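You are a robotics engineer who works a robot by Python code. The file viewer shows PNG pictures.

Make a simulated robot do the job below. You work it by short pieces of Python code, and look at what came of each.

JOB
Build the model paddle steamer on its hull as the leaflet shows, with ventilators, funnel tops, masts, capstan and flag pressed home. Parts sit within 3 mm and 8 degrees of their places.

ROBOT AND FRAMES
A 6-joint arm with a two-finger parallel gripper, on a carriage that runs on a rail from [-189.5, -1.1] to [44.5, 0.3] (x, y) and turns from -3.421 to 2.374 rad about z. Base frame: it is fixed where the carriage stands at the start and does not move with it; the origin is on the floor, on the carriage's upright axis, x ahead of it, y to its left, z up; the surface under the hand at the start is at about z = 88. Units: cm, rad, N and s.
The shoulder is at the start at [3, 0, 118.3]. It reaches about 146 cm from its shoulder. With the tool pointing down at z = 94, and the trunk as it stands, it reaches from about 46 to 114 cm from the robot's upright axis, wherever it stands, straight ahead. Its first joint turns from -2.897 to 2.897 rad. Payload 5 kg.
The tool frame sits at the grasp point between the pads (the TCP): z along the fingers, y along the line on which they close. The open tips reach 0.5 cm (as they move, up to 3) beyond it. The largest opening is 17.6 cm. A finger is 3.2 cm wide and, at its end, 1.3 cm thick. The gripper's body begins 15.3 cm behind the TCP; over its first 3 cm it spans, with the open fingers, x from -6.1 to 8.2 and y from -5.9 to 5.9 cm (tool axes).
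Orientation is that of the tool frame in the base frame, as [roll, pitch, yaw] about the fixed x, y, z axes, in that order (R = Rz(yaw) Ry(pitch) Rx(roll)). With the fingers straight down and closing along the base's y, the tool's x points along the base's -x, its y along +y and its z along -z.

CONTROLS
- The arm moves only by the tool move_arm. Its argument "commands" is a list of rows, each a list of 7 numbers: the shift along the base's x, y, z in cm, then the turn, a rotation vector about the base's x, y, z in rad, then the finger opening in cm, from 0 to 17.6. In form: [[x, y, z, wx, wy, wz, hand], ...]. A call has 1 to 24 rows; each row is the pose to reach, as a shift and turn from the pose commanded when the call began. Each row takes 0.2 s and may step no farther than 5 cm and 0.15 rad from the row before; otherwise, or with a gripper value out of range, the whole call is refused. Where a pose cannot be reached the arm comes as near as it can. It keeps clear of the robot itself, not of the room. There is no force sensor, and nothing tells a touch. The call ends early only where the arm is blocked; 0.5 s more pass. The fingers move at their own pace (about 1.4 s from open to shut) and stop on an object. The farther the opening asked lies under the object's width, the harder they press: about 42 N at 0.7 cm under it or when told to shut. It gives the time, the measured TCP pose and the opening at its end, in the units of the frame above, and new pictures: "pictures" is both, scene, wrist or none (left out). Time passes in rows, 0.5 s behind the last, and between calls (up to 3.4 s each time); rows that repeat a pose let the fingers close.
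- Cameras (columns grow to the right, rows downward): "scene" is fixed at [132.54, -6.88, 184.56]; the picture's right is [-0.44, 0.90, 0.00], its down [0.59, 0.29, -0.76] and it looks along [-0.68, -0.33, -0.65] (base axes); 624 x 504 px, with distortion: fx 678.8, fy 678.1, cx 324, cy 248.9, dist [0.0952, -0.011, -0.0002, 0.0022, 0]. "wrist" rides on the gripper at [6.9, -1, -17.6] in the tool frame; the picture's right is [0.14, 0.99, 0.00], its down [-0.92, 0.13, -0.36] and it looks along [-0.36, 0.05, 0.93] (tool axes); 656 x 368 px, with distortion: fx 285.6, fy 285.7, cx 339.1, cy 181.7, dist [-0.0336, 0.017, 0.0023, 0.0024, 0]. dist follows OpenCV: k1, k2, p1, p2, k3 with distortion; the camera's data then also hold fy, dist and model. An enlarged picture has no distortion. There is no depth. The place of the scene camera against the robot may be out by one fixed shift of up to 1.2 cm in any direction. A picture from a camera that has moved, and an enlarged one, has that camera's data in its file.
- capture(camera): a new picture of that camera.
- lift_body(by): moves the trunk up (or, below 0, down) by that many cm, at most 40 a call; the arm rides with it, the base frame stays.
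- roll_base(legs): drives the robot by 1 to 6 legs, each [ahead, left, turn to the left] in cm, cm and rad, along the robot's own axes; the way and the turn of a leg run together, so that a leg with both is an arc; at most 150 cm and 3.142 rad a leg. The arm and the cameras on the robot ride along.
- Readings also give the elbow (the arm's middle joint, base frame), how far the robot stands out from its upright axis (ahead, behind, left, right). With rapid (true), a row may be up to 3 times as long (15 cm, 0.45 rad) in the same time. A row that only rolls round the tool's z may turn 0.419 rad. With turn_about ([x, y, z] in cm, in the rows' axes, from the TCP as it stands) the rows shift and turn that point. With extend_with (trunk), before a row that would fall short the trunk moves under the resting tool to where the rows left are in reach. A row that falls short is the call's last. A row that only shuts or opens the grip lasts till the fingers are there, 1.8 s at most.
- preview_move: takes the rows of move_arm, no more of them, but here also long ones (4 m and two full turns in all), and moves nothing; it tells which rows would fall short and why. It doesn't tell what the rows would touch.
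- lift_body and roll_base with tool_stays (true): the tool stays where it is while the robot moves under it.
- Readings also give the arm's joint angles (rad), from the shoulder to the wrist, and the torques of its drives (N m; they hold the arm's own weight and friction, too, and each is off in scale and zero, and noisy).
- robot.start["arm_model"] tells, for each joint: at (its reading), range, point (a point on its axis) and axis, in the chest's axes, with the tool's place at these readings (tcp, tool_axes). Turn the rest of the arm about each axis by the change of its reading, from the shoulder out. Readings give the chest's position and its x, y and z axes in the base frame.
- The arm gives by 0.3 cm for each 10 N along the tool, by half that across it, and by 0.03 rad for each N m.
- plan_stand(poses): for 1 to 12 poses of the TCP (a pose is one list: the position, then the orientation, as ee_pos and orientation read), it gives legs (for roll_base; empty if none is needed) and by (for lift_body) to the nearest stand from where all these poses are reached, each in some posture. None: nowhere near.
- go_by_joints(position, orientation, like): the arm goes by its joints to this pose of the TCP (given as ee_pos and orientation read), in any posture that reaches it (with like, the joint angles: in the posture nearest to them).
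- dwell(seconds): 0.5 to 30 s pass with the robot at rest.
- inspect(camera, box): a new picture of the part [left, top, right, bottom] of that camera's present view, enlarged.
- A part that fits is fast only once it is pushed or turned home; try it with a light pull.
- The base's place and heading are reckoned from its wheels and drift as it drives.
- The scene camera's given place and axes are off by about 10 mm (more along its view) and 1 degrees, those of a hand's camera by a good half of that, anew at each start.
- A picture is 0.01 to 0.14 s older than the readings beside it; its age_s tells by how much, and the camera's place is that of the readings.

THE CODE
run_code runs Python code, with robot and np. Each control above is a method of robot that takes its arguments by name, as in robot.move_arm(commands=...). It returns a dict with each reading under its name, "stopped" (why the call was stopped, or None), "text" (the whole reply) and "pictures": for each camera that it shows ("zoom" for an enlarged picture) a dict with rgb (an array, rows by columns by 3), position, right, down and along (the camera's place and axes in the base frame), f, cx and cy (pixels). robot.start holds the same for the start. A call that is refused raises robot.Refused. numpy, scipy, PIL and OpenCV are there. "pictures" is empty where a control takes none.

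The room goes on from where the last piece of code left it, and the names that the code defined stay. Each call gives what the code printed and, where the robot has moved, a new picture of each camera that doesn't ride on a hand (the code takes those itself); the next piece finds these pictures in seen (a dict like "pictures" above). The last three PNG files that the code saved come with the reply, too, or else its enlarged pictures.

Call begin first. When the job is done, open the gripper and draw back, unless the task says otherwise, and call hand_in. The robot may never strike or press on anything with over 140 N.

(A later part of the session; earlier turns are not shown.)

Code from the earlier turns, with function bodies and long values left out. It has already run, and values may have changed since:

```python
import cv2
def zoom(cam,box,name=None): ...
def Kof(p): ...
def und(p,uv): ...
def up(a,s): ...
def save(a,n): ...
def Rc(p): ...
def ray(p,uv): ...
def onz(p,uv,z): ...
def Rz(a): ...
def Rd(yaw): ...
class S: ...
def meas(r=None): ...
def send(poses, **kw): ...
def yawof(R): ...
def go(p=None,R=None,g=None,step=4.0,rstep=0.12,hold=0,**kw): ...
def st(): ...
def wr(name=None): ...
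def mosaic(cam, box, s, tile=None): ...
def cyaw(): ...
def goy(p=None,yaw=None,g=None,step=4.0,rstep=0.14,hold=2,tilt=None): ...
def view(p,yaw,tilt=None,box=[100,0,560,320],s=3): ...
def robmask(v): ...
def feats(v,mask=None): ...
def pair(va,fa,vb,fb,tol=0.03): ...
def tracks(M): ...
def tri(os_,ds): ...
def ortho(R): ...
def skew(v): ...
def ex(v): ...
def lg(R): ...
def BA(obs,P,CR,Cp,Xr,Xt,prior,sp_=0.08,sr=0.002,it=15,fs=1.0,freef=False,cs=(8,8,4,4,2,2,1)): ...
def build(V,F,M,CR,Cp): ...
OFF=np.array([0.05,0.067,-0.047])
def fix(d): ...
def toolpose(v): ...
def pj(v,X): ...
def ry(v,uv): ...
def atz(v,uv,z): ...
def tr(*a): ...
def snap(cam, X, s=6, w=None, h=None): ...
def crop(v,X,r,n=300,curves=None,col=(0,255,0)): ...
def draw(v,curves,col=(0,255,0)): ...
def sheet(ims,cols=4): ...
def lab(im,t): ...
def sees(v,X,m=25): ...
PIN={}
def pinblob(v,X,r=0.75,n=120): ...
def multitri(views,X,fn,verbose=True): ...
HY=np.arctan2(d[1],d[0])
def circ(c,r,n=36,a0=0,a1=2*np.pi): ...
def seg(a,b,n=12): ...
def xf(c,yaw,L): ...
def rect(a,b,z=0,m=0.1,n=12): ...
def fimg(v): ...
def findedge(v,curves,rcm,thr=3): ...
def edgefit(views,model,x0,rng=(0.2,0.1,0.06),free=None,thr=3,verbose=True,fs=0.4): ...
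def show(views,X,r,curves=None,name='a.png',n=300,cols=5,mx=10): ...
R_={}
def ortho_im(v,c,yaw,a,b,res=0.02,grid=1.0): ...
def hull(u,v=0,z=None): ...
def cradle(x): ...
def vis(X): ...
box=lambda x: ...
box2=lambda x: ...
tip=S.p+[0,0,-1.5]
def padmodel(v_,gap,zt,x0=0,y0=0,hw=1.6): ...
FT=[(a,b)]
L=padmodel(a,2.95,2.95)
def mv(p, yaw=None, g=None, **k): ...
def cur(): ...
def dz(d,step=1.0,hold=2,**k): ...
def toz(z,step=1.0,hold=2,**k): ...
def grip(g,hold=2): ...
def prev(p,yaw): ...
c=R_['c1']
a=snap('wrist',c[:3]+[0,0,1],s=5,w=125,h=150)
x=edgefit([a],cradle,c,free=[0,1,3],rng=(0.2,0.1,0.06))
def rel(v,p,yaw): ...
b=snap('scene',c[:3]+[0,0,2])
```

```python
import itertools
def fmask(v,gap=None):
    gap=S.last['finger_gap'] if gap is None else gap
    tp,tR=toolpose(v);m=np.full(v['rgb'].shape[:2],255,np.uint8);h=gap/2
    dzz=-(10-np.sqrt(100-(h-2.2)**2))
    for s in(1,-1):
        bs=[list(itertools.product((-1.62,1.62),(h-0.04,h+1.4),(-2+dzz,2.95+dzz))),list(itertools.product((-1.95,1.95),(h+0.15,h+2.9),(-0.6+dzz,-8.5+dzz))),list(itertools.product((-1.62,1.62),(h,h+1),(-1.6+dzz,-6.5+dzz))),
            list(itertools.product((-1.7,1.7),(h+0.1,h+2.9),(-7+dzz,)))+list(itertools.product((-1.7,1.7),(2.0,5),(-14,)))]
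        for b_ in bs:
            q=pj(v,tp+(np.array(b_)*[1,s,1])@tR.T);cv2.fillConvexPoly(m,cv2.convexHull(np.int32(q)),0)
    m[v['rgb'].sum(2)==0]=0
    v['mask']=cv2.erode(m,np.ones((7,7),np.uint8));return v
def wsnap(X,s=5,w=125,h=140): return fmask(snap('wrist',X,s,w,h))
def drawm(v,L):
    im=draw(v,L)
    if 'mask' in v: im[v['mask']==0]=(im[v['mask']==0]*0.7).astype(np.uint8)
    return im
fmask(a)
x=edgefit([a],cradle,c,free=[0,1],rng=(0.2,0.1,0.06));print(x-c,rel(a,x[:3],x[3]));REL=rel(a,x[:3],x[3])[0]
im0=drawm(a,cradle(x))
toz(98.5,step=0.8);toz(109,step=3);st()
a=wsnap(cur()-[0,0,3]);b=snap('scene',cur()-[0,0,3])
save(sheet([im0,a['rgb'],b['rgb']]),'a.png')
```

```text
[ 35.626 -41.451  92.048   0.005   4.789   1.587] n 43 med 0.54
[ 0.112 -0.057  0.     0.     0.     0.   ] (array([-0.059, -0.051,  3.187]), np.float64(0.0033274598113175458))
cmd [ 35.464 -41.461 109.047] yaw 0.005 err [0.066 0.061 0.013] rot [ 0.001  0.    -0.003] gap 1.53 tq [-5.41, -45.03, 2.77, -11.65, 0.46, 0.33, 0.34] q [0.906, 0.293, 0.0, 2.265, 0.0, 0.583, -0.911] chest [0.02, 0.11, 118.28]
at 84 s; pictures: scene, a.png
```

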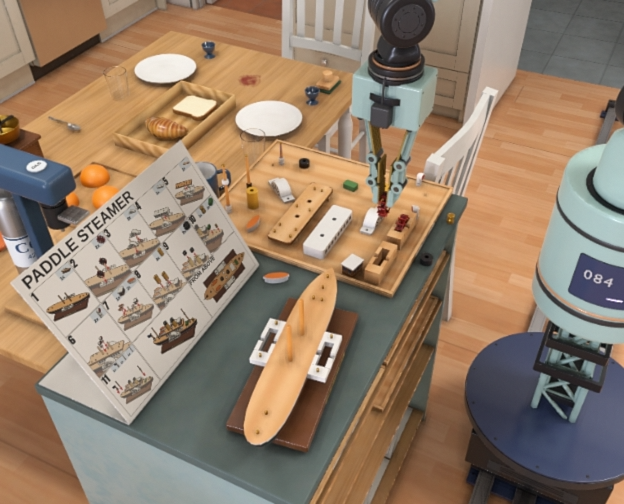

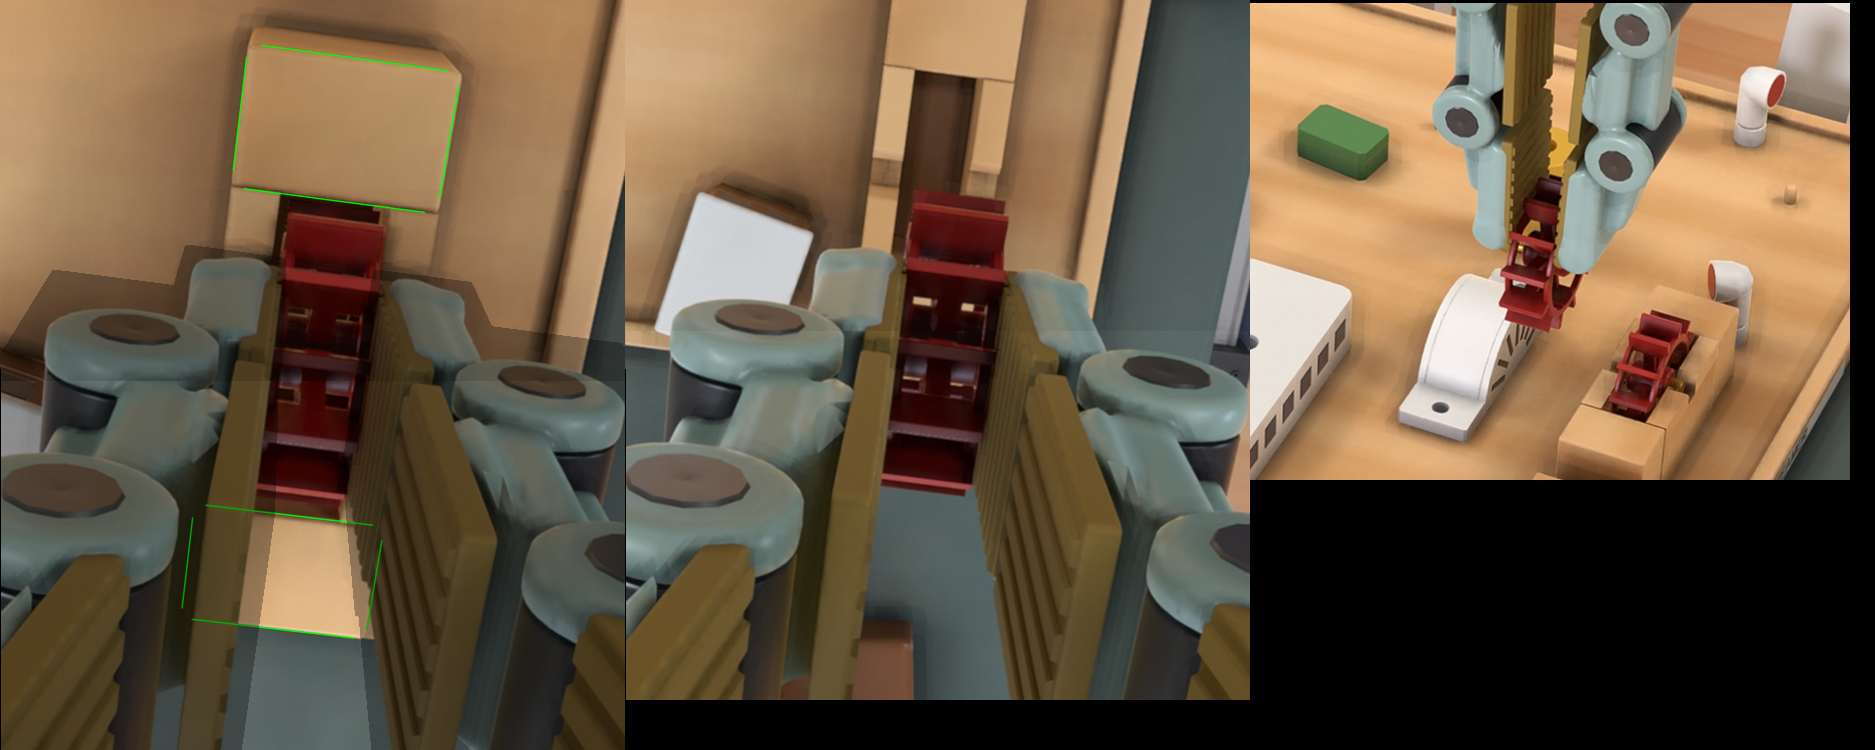

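```python
YA=HY+np.pi   # camera at the bow side
def locpins(v,names,verbose=True):
    ds=[]
    for n in names:
        X=PIN[n].copy()
        if not sees(v,X,12): continue
        for it in range(2):
            u=pinblob(v,X)
            if u is None: break
            X=atz(v,u,PIN[n][2])[0]
        else:
            ds.append(X-PIN[n])
            if verbose: print(' ',n,ds[-1][:2])
    return np.median(ds,0)
toz(112,step=3)
tgt=hull(0,5.1,94.63);REL[1]=0
p=tgt-Rd(YA)@REL
mv([p[0],p[1],112],YA);toz(104,step=2.5);toz(101.1,hold=3);st()
a=wsnap(tgt,w=200,h=180)
d=locpins(a,['bLf','bLa','bRf','bRa','hL','hR'])
tp,tR=toolpose(a);err=tp+tR@(REL+[0,0,0])-d-tgt;print('err',err,'yaw',yawof(tR)-YA)
b=snap('scene',tgt+[0,0,2])
save(sheet([drawm(a,cradle([*(tgt+d),HY,4.8,1.58])),b['rgb']]),'a.png')
```

```text
cmd [ 66.214 -49.825 101.147] yaw 0.149 err [0.216 0.135 0.013] rot [-0.    -0.001  0.002] gap 1.53 tq [-4.71, -71.14, 1.9, -16.19, 0.08, 0.53, 0.33] q [0.667, 0.691, 0.0, 1.693, 0.002, 0.757, -0.819] chest [0.01, 0.12, 118.28]
  bLf [ 0.047 -0.008]
err [0.039 0.04  3.313] yaw 0.0020364688919470575
at 90 s; pictures: scene, a.png
```

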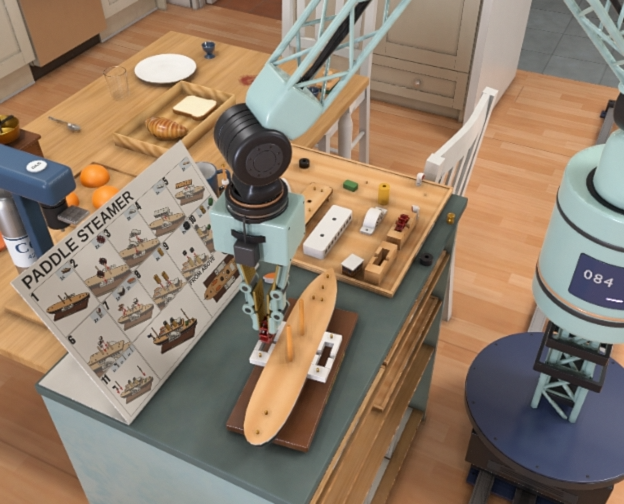

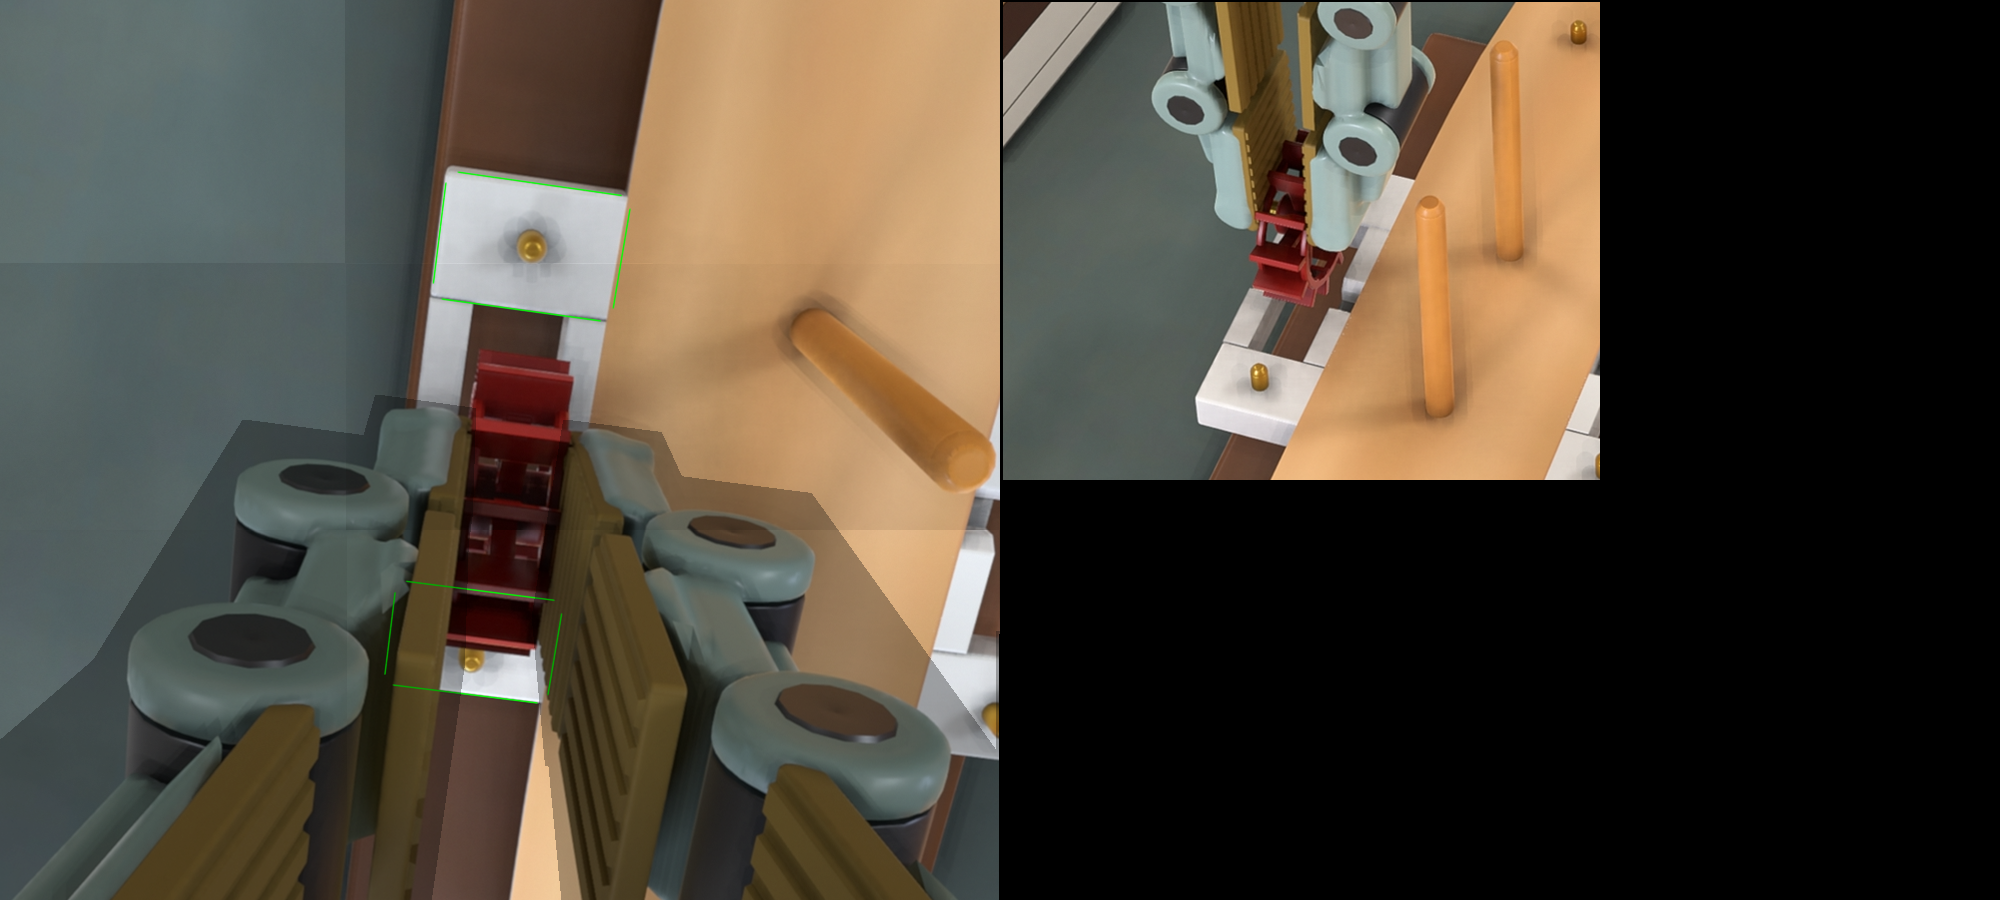

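```python
def herr(tgt,REL,names,w=125,h=180,X=None,verbose=False):
    a=wsnap(tgt if X is None else X,w=w,h=h)
    d=locpins(a,names,verbose)
    tp,tR=toolpose(a);err=tp+tR@REL-d-tgt
    print('err',err,'d',d[:2],'dyaw %.4f'%(yawof(tR)-yawof(S.R)),'z-cmd %.3f'%(meas()[0][2]-cur()[2]),'gap',S.last['finger_gap'])
    return a,err,d
def shift(e,dz_=0,step=0.5,hold=3): return go(S.p+[-e[0],-e[1],dz_],step=step,hold=hold)
shift(err,-0.4)
a,err,d=herr(tgt,REL,['bLf','bLa'])
shift(err*0.7,-1.2)
a,err,d=herr(tgt,REL,['bLf','bLa'])
b=snap('scene',tgt+[0,0,2])
save(sheet([drawm(a,cradle([*(tgt+d),HY,4.8,1.58])),b['rgb']]),'a.png')
```

```text
err [-0.044 -0.029  2.913] d [0.001 0.007] dyaw 0.0020 z-cmd 0.060 gap 1.53
err [-0.047 -0.04   1.733] d [ 0.07  -0.007] dyaw 0.0020 z-cmd 0.100 gap 1.53
at 92 s; pictures: scene, a.png
```

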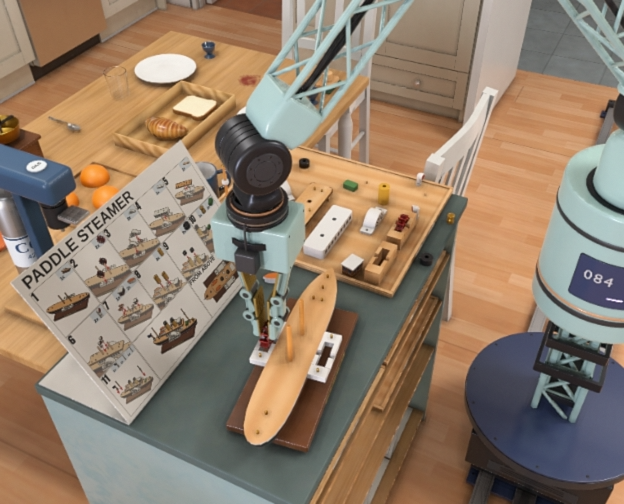

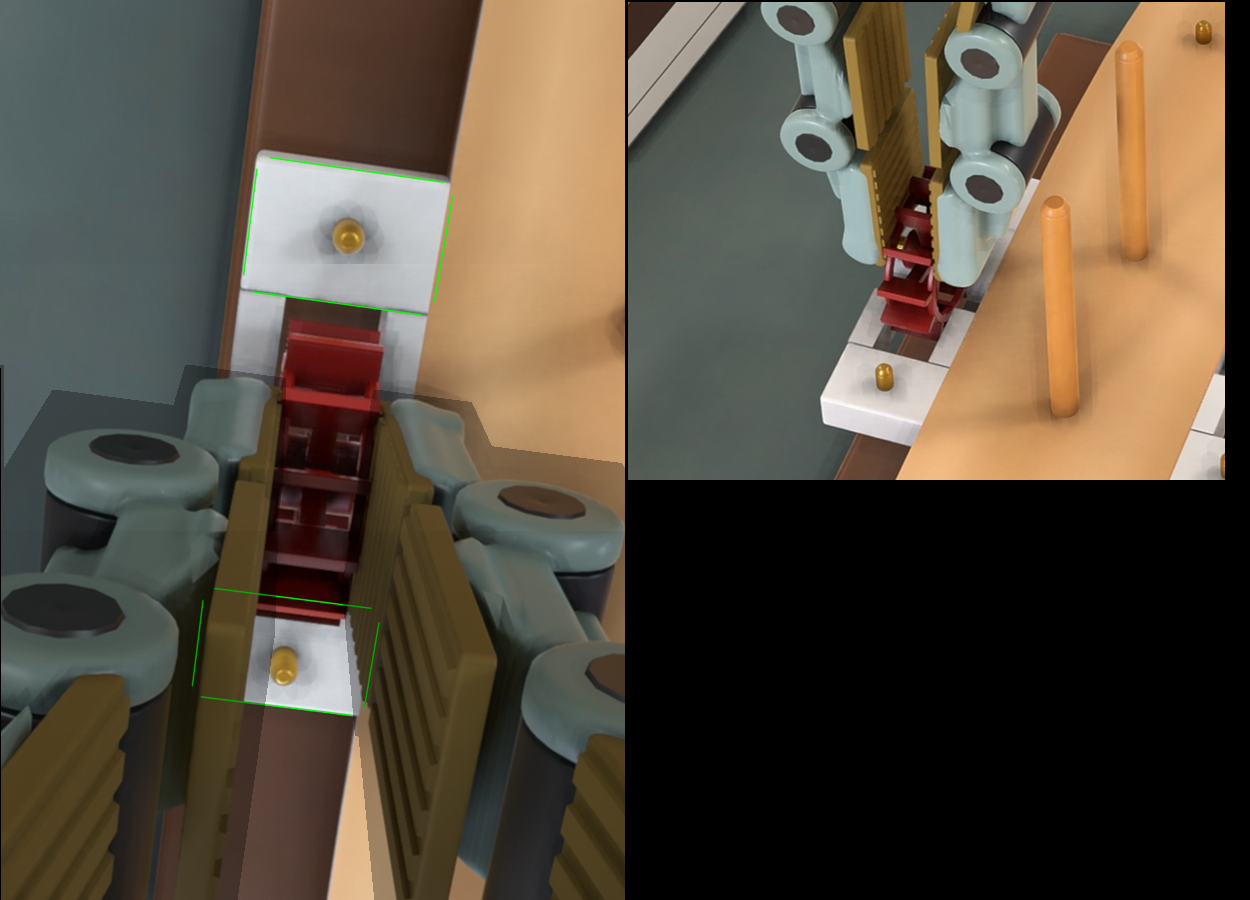

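```python
shift(err*0.7,-1.0)
a,err,d=herr(tgt,REL,['bLf','bLa'])
shift(err*0.6,-(err[2]-0.03),step=0.3)
a,err,d=herr(tgt,REL,['bLf','bLa']);st()
b=snap('scene',tgt+[0,0,2])
save(sheet([drawm(a,cradle([*(tgt+d),HY,4.8,1.58])),b['rgb']]),'a.png')
```

```text
err [-0.013 -0.047  0.738] d [0.022 0.014] dyaw 0.0020 z-cmd 0.110 gap 1.47
err [-0.019  0.008  0.039] d [-0.021  0.057] dyaw 0.0020 z-cmd 0.128 gap 1.47
cmd [ 66.246 -49.789  97.839] yaw 0.149 err [-0.116  0.139  0.081] rot [-0.002 -0.003  0.002] gap 1.47 tq [-4.47, -72.69, 1.73, -14.47, -0.05, 1.22, 0.25] q [0.667, 0.724, 0.0, 1.71, 0.002, 0.703, -0.82] chest [0.01, 0.12, 118.28]
at 95 s; pictures: scene, a.png
```

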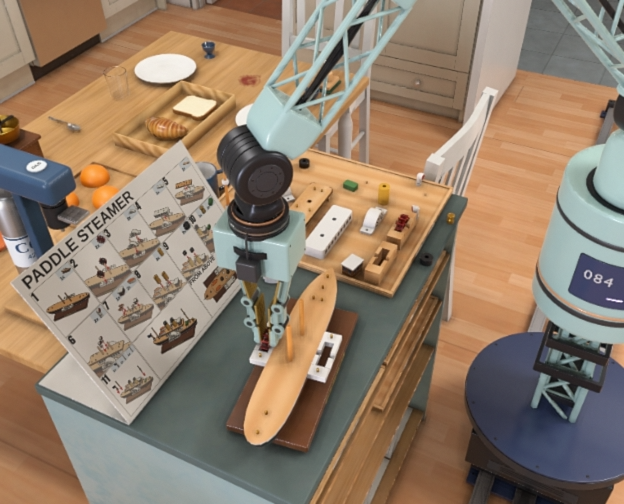

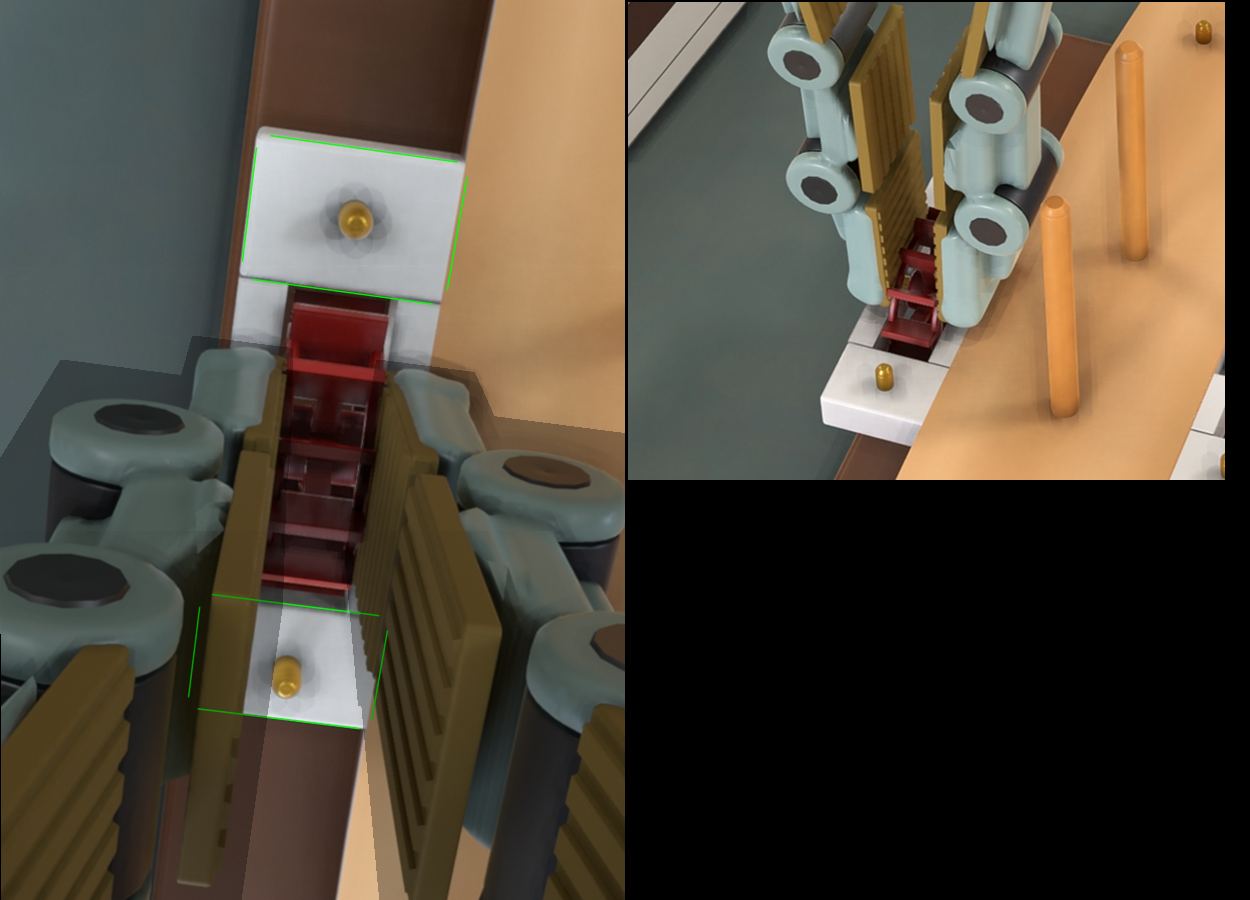

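```python
grip(2.3);toz(101,step=1);toz(104,step=2)
a=wsnap(tgt,w=125,h=140);d=locpins(a,['bLf','bLa'])
toz(111,step=3)
b=snap('scene',tgt+[0,0,0])
save(sheet([a['rgb'],crop(b,tgt,4.5,600)]),'a.png')
```

```text
gap 2.31
  bLf [-0.037 -0.017]
  bLa [-0.021 -0.029]
at 99 s; pictures: scene, a.png
```

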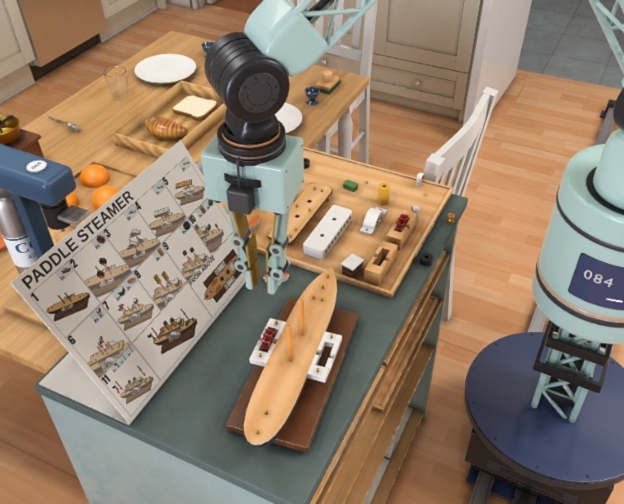

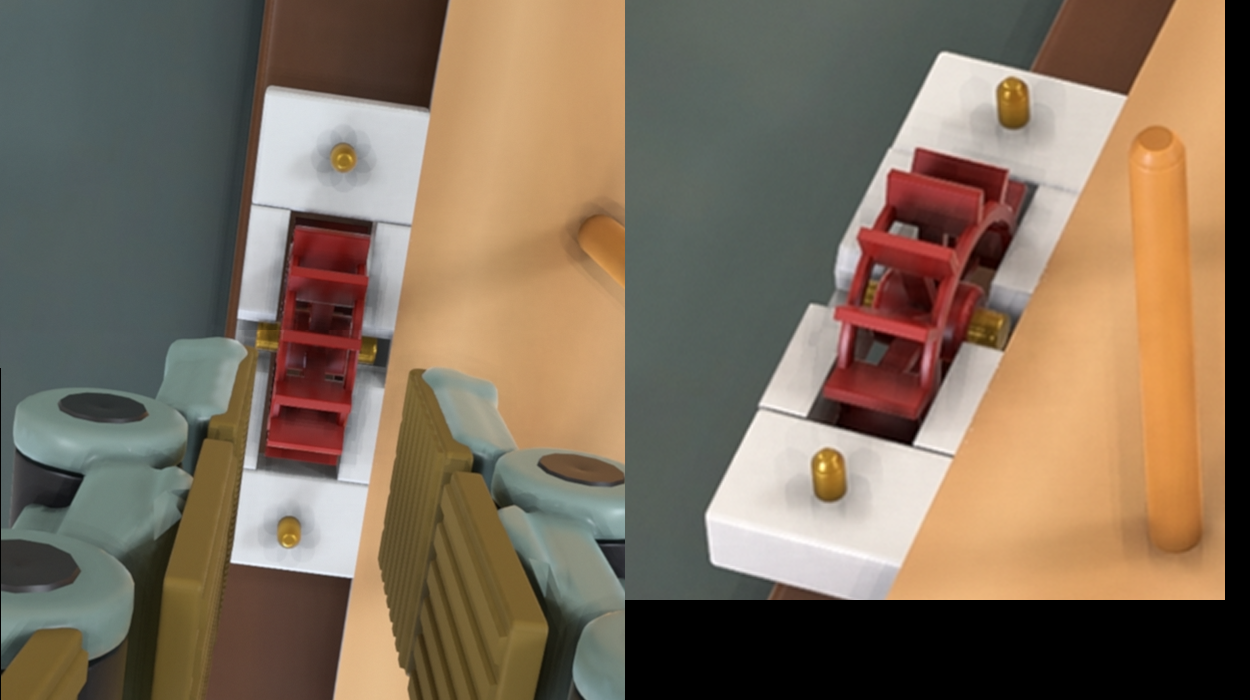

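```python
c=R_['c2']
mv([c[0],c[1],111],c[3],g=3.0);toz(98.5,step=2.5,hold=2);toz(95.25,hold=3);st()
a=wsnap(c[:3],h=160);x=edgefit([a],cradle,c,free=[0,1]);print(rel(a,x[:3],x[3]))
grip(2.0);grip(1.0,hold=3);st()
a=wsnap(c[:3],h=160);x=edgefit([a],cradle,c,free=[0,1]);REL=rel(a,x[:3],x[3])[0];print(REL)
im0=drawm(a,cradle(x))
toz(98.5,step=0.8);toz(112,step=3);st()
a=wsnap(cur()-[0,0,3]);b=snap('scene',cur()-[0,0,3])
save(sheet([im0,a['rgb'],b['rgb']]),'a.png')
```

```text
cmd [ 23.968 -41.52   95.297] yaw 0.005 err [-0.098  0.15  -0.107] rot [0.001 0.001 0.002] gap 3.01 tq [-3.59, -48.89, 1.6, -5.28, -0.18, 0.51, 0.22] q [1.101, 0.475, 0.0, 2.487, 0.003, 0.182, -1.11] chest [0.01, 0.12, 118.28]
[ 23.939 -41.462  92.056   0.005   4.792   1.589] n 59 med 0.79
(array([ 0.002, -0.052,  3.164]), np.float64(-0.0020202494281726935))
gap 2.0
gap 1.51
cmd [ 23.968 -41.52   95.297] yaw 0.005 err [-0.098  0.14  -0.107] rot [0.001 0.001 0.002] gap 1.51 tq [-5.08, -47.61, 4.55, -5.79, 0.12, 0.56, 0.01] q [1.101, 0.475, 0.0, 2.487, 0.003, 0.182, -1.11] chest [0.01, 0.12, 118.28]
[ 23.953 -41.478  92.056   0.005   4.792   1.589] n 45 med 0.9
[-0.012 -0.064  3.164]
cmd [ 23.968 -41.52  112.047] yaw 0.005 err [ 0.132  0.08  -0.057] rot [0.003 0.001 0.002] gap 1.51 tq [-5.4, -38.16, 1.18, -12.56, 0.06, 0.59, 0.27] q [1.101, 0.182, 0.0, 2.354, 0.002, 0.609, -1.107] chest [0.02, 0.12, 118.27]
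at 111 s; pictures: scene, a.png
```

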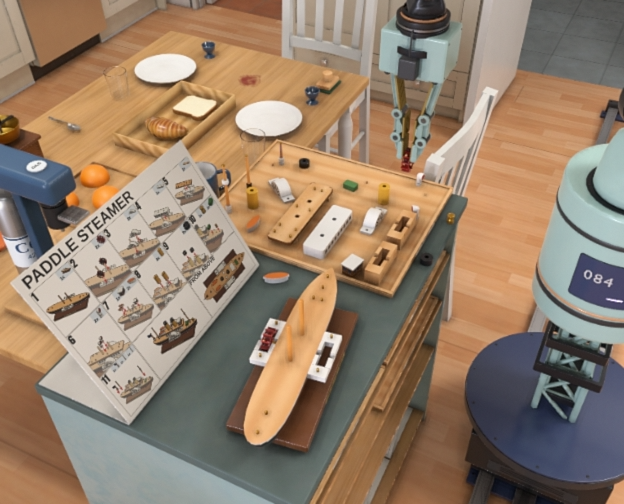

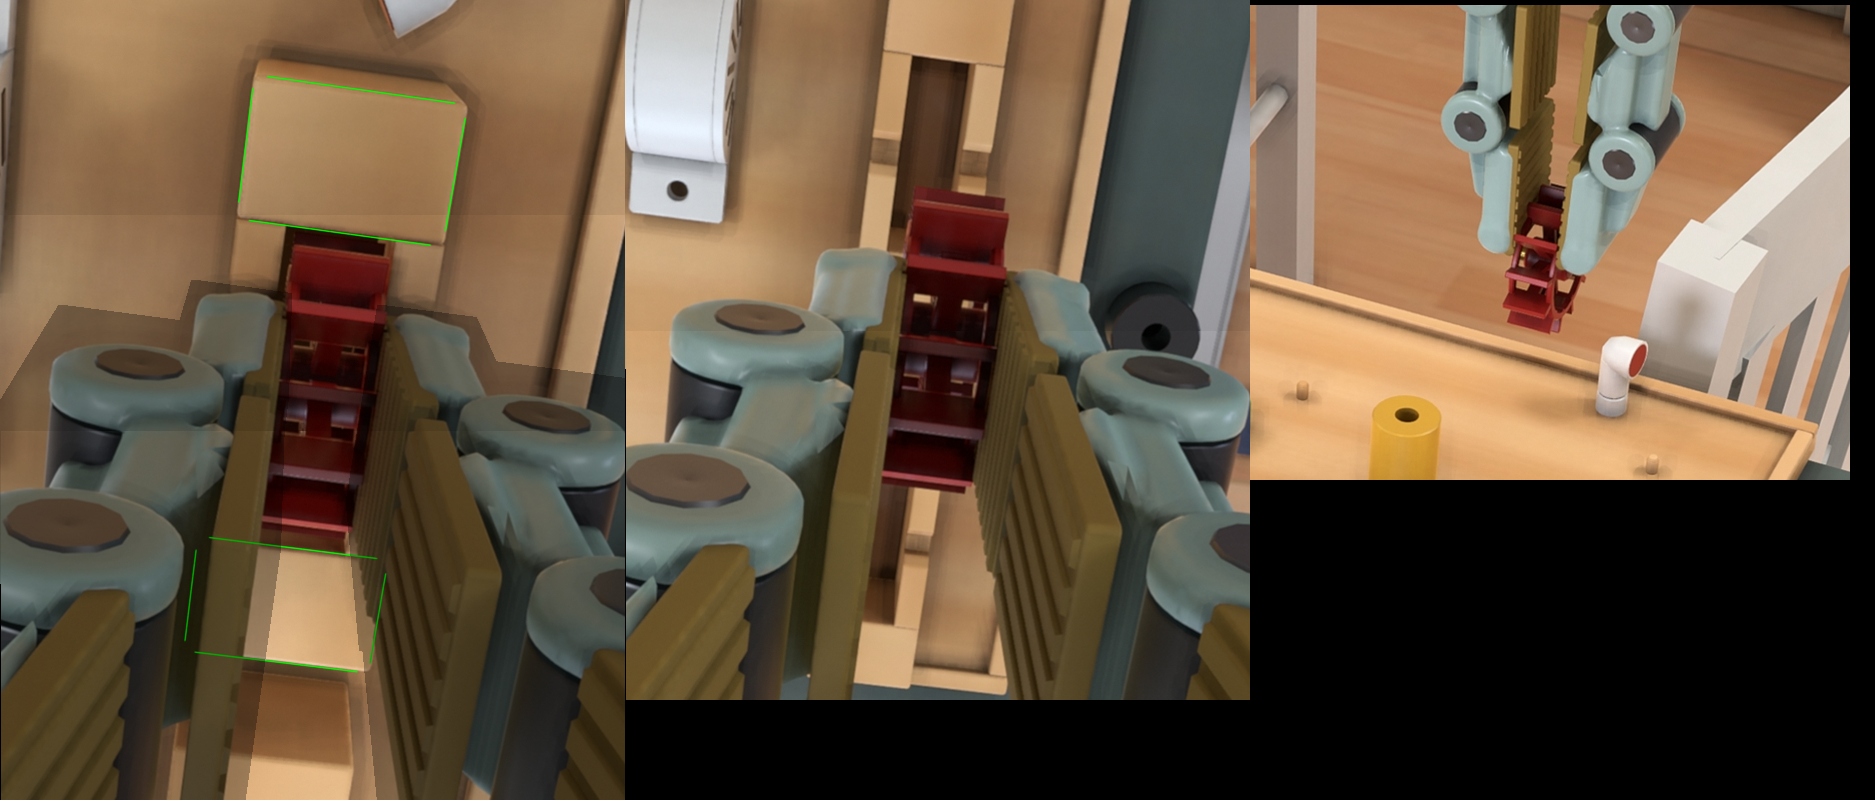

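```python
tgt=hull(0,-5.1,94.63);REL[1]=-0.02
p=tgt-Rd(YA)@REL
mv([p[0],p[1],112],YA);toz(104,step=2.5);toz(100.9,hold=3)
N_=['bRf','bRa']
a,err,d=herr(tgt,REL,N_)
shift(err*0.6,-0.4)
a,err,d=herr(tgt,REL,N_)
shift(err*0.5,-1.0)
a,err,d=herr(tgt,REL,N_);st()
b=snap('scene',tgt+[0,0,2])
save(sheet([drawm(a,cradle([*(tgt+d),HY,4.8,1.58])),b['rgb']]),'a.png')
```

```text
err [ 0.038 -0.055  3.176] d [-0.046  0.037] dyaw 0.0020 z-cmd 0.140 gap 1.48
err [-0.002 -0.012  2.766] d [0.007 0.016] dyaw 0.0020 z-cmd 0.120 gap 1.48
err [-0.014 -0.014  1.756] d [0.039 0.081] dyaw 0.0020 z-cmd 0.100 gap 1.48
cmd [ 64.726 -39.672  99.547] yaw 0.149 err [0.134 0.112 0.053] rot [ 0.002 -0.002  0.002] gap 1.48 tq [-4.71, -65.98, 3.07, -14.51, 0.05, 0.38, 0.14] q [0.572, 0.63, 0.0, 1.88, 0.003, 0.628, -0.724] chest [0.01, 0.12, 118.28]
at 119 s; pictures: scene, a.png
```

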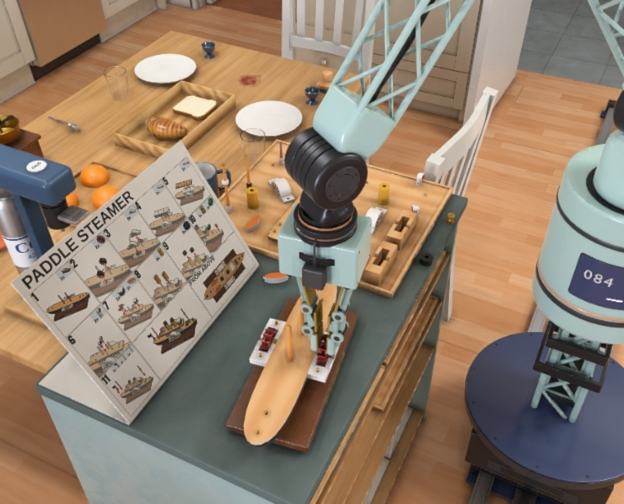

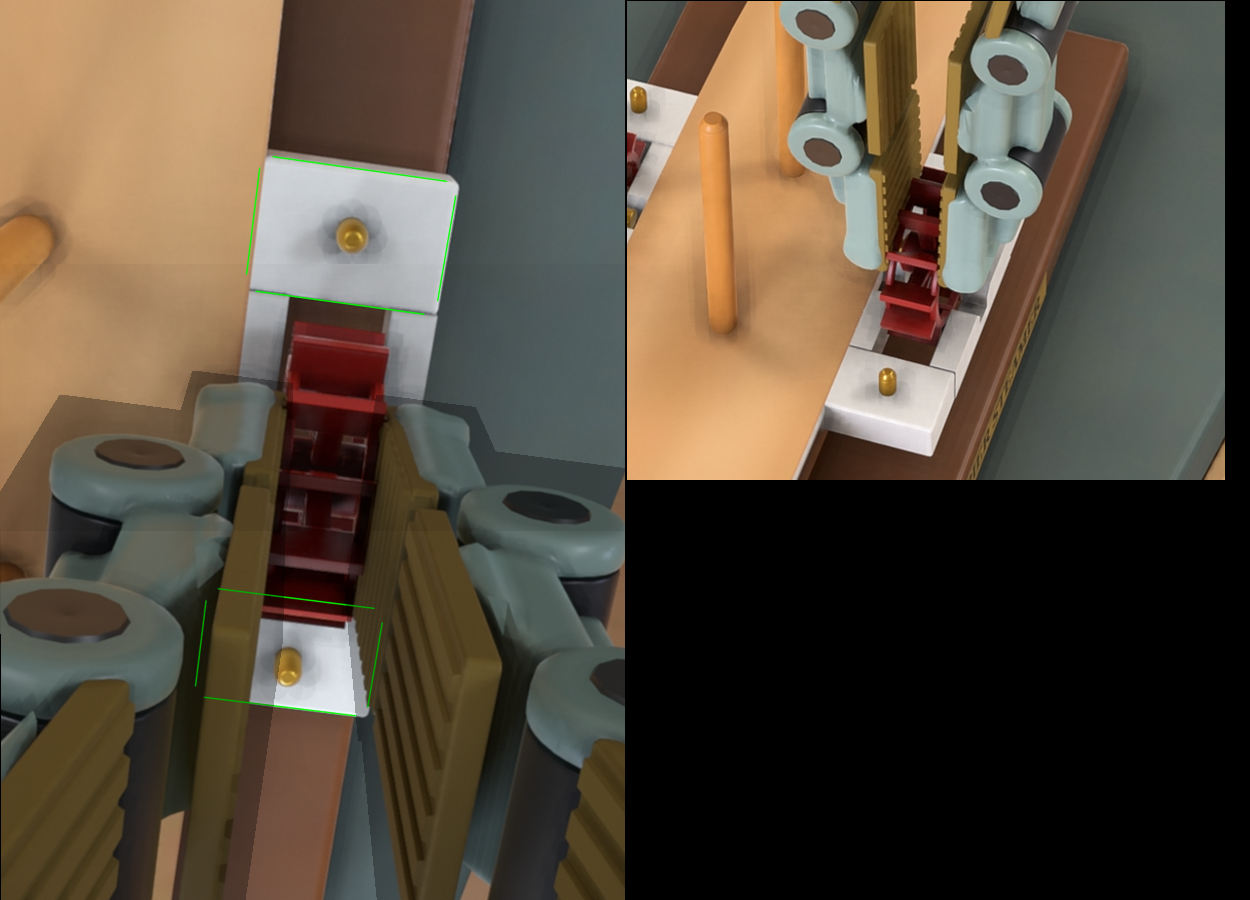

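```python
shift(err*0.5,-(err[2]-0.06),step=0.4)
a,err,d=herr(tgt,REL,N_);st()
grip(2.3);toz(101,step=1);toz(104,step=2)
a=wsnap(tgt,w=125,h=140);d=locpins(a,N_)
toz(111,step=3)
b=snap('scene',tgt+[0,0,0])
save(sheet([a['rgb'],crop(b,tgt,4.5,600)]),'a.png')
```

```text
err [0.017 0.063 0.078] d [-0.033  0.033] dyaw 0.0020 z-cmd 0.136 gap 1.48
cmd [ 64.733 -39.665  97.851] yaw 0.149 err [0.037 0.155 0.089] rot [ 0.002 -0.002  0.002] gap 1.48 tq [-5.68, -66.9, 2.57, -13.82, 0.19, 0.62, 0.1] q [0.571, 0.649, 0.0, 1.887, 0.005, 0.6, -0.724] chest [0.01, 0.12, 118.28]
gap 2.32
  bRf [-0.087  0.039]
  bRa [-0.1    0.034]
at 125 s; pictures: scene, a.png
```

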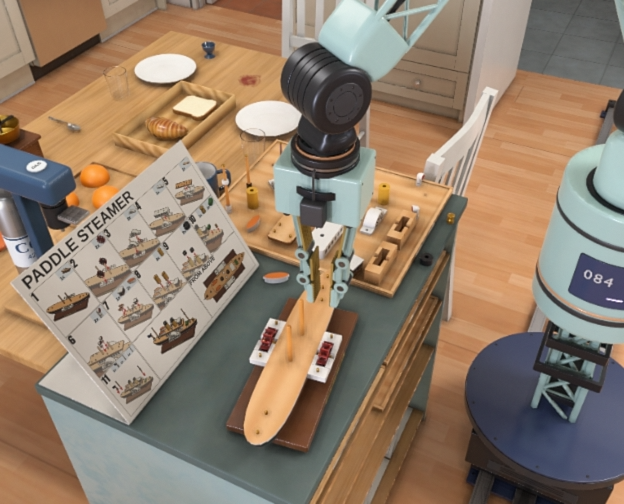

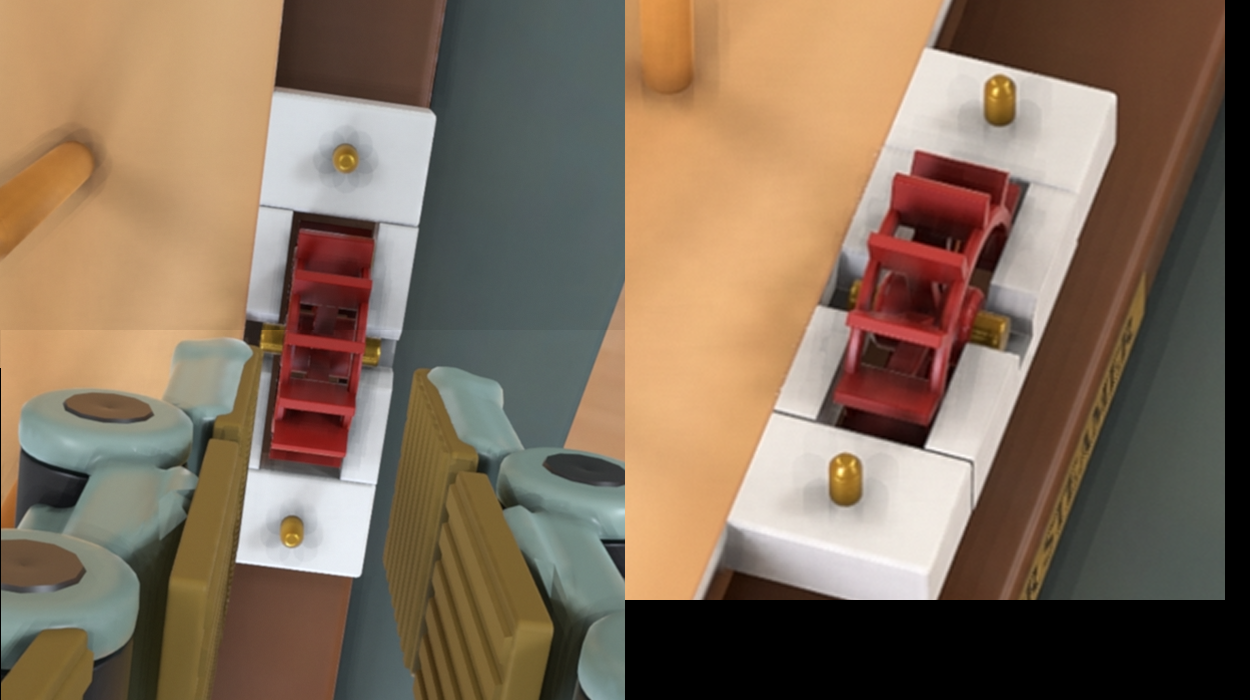

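```python
def hullcheck(names):
    for n in names:
        b=snap('scene',PIN[n]);print(n,locpins(b,[n],False))
hullcheck(['flag','bLa','bRa'])
FL=88.96
def boxm(x):
    L=[circ([s*3.8,0,0],0.29,24) for s in(1,-1)]+[seg([s*4.6,-1.2,0],[s*4.6,1.2,0]) for s in(1,-1)]+[seg([s*3.1,t*1.35,0],[s*4.5,t*1.35,0],8) for s in(1,-1) for t in(1,-1)]
    return xf(x[:3],x[3],L)
c=(R_['b1A'][:3]+R_['b1B'][:3])/2
c=edgefit(vis(c),boxm,[*c,0.004]);R_['b1']=c
c2=(R_['b2A'][:3]+R_['b2B'][:3])/2
R_['b2']=edgefit(vis(c2),boxm,[*c2,-2.2052+np.pi])
mv([c[0],c[1],111],c[3],g=3.8);toz(96,step=2.5,hold=2);st()
a=wsnap(c[:3],h=160);x=edgefit([a],boxm,c,free=[0,1]);print(rel(a,x[:3],x[3]))
im0=drawm(a,boxm(x))
toz(92.35,hold=3)
a=wsnap(c[:3],h=170);x=edgefit([a],boxm,c,free=[0,1]);print(rel(a,x[:3],x[3]))
b=snap('scene',c[:3]+[0,0,2])
save(sheet([im0,drawm(a,boxm(x)),b['rgb']]),'a.png')
```

```text
flag [ 0.011 -0.005  0.   ]
bLa [-0.002 -0.016  0.   ]
bRa [-0.001 -0.015  0.   ]
[ 22.548 -48.46   89.559   0.005] n 1307 med 0.25
[ 21.852 -72.079  89.528   0.935] n 1044 med 0.25
cmd [ 22.498 -48.527  96.047] yaw 0.005 err [ 0.062  0.017 -0.027] rot [0.001 0.    0.003] gap 3.8 tq [-5.63, -52.25, 1.21, -8.37, 0.21, 0.91, 0.3] q [1.189, 0.496, 0.0, 2.363, 0.005, 0.283, -1.199] chest [0.01, 0.1, 118.28]
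[ 22.546 -48.527  89.559   0.005] n 107 med 0.4
(array([ 0.009, -0.046,  6.451]), np.float64(-0.0026439482730813424))
[ 22.596 -48.496  89.559   0.005] n 106 med 0.43
(array([-0.049, -0.102,  2.791]), np.float64(0.0013560517269186612))
at 131 s; pictures: scene, a.png
```

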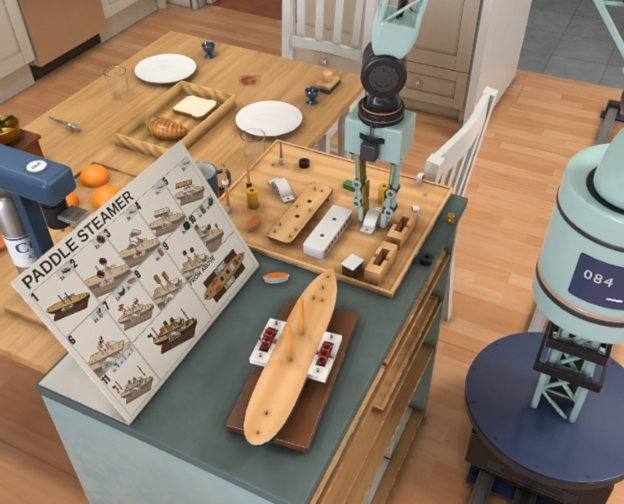

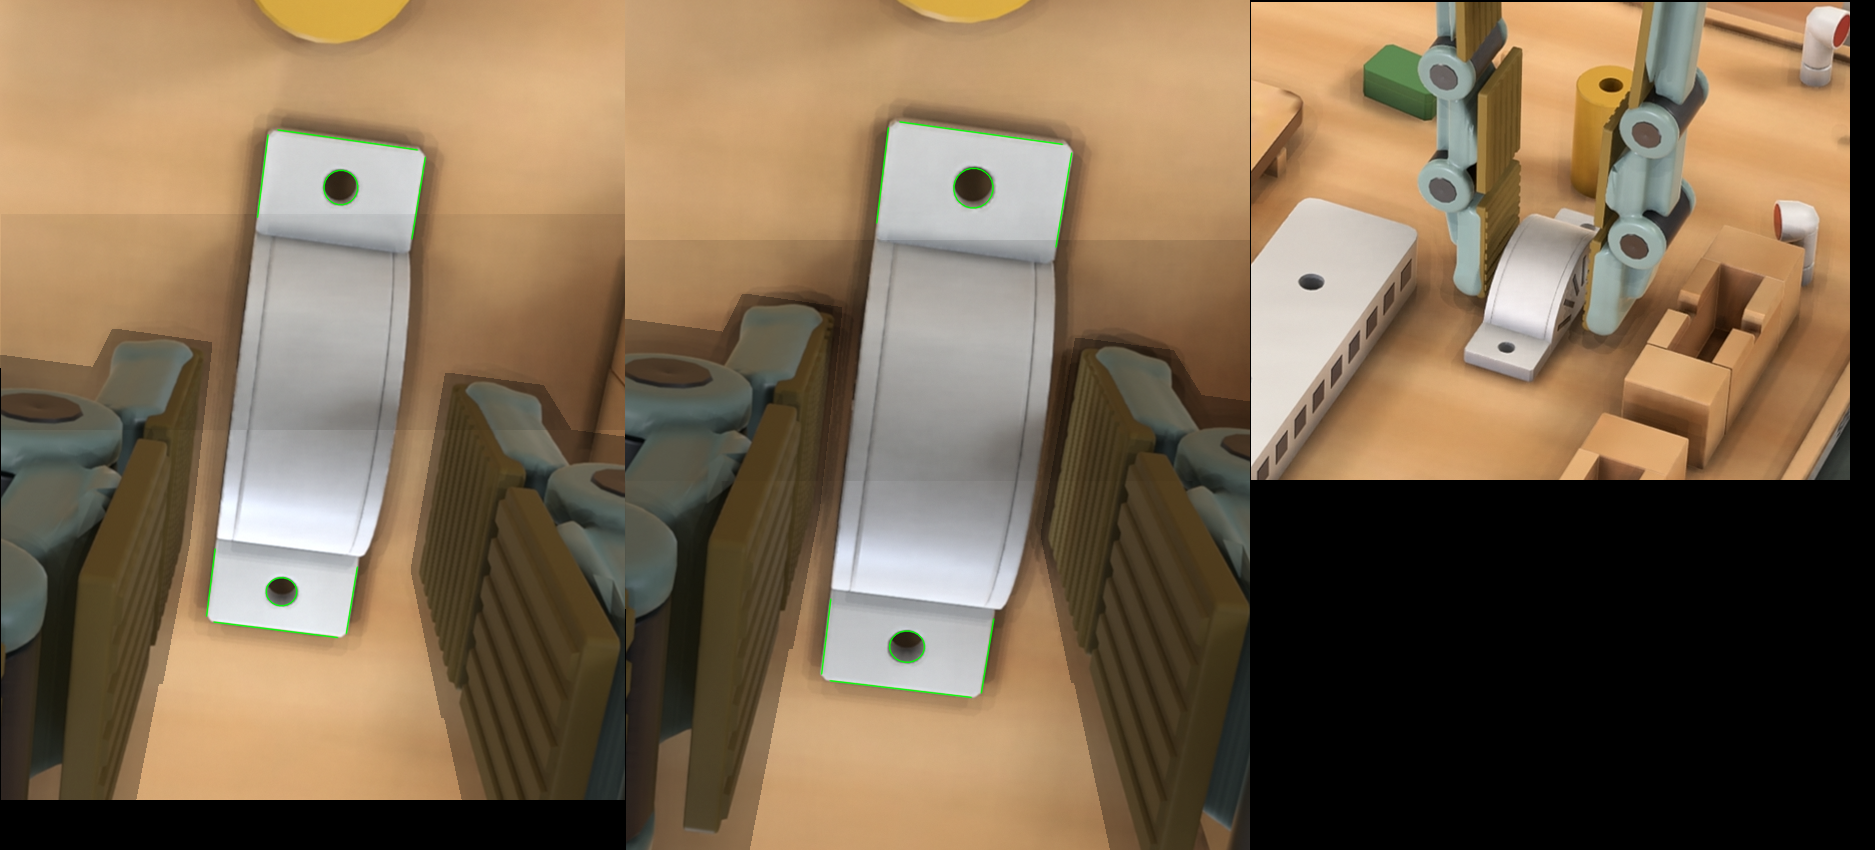

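```python
grip(3.1);grip(2.25,hold=3)
a=wsnap(c[:3],h=170);x=edgefit([a],boxm,c,free=[0,1,3]);REL,RY=rel(a,x[:3],x[3]);print(REL,RY)
def inhand(model,REL,RY,free=(0,1,3),h=170,w=125,rng=(0.2,0.1,0.06),extra=(),s=5):
    tp,tR=meas();a=wsnap(tp+tR@REL,h=h,w=w,s=s);tp,tR=toolpose(a)
    x=edgefit([a],model,[*(tp+tR@REL),yawof(tR)+RY,*extra],free=list(free),rng=rng)
    r_=rel(a,x[:3],x[3]);print('inhand',r_,'gap',S.last['finger_gap']);return a,x,r_[0],r_[1]
toz(95,step=0.8);toz(110,step=3)
a,x,_,_=inhand(boxm,REL,RY,free=(0,1,2,3))
a,x,REL,RY=inhand(boxm,REL,RY)
b=snap('scene',cur()-[0,0,3])
save(sheet([drawm(a,boxm(x)),b['rgb']]),'a.png')
```

```text
gap 3.1
gap 2.69
[ 22.593 -48.406  89.559   0.003] n 100 med 0.37
[-0.046 -0.008  2.791] -0.0006556086125941718
[ 22.561 -48.443 107.399   0.002] n 94 med 0.27
inhand (array([ 0.04 , -0.019,  2.626]), np.float64(-0.0018442180186832857)) gap 2.69
[ 22.651 -48.427 107.234   0.003] n 99 med 0.48
inhand (array([-0.05 , -0.004,  2.791]), np.float64(-0.00011108792569247683)) gap 2.69
at 137 s; pictures: scene, a.png
```

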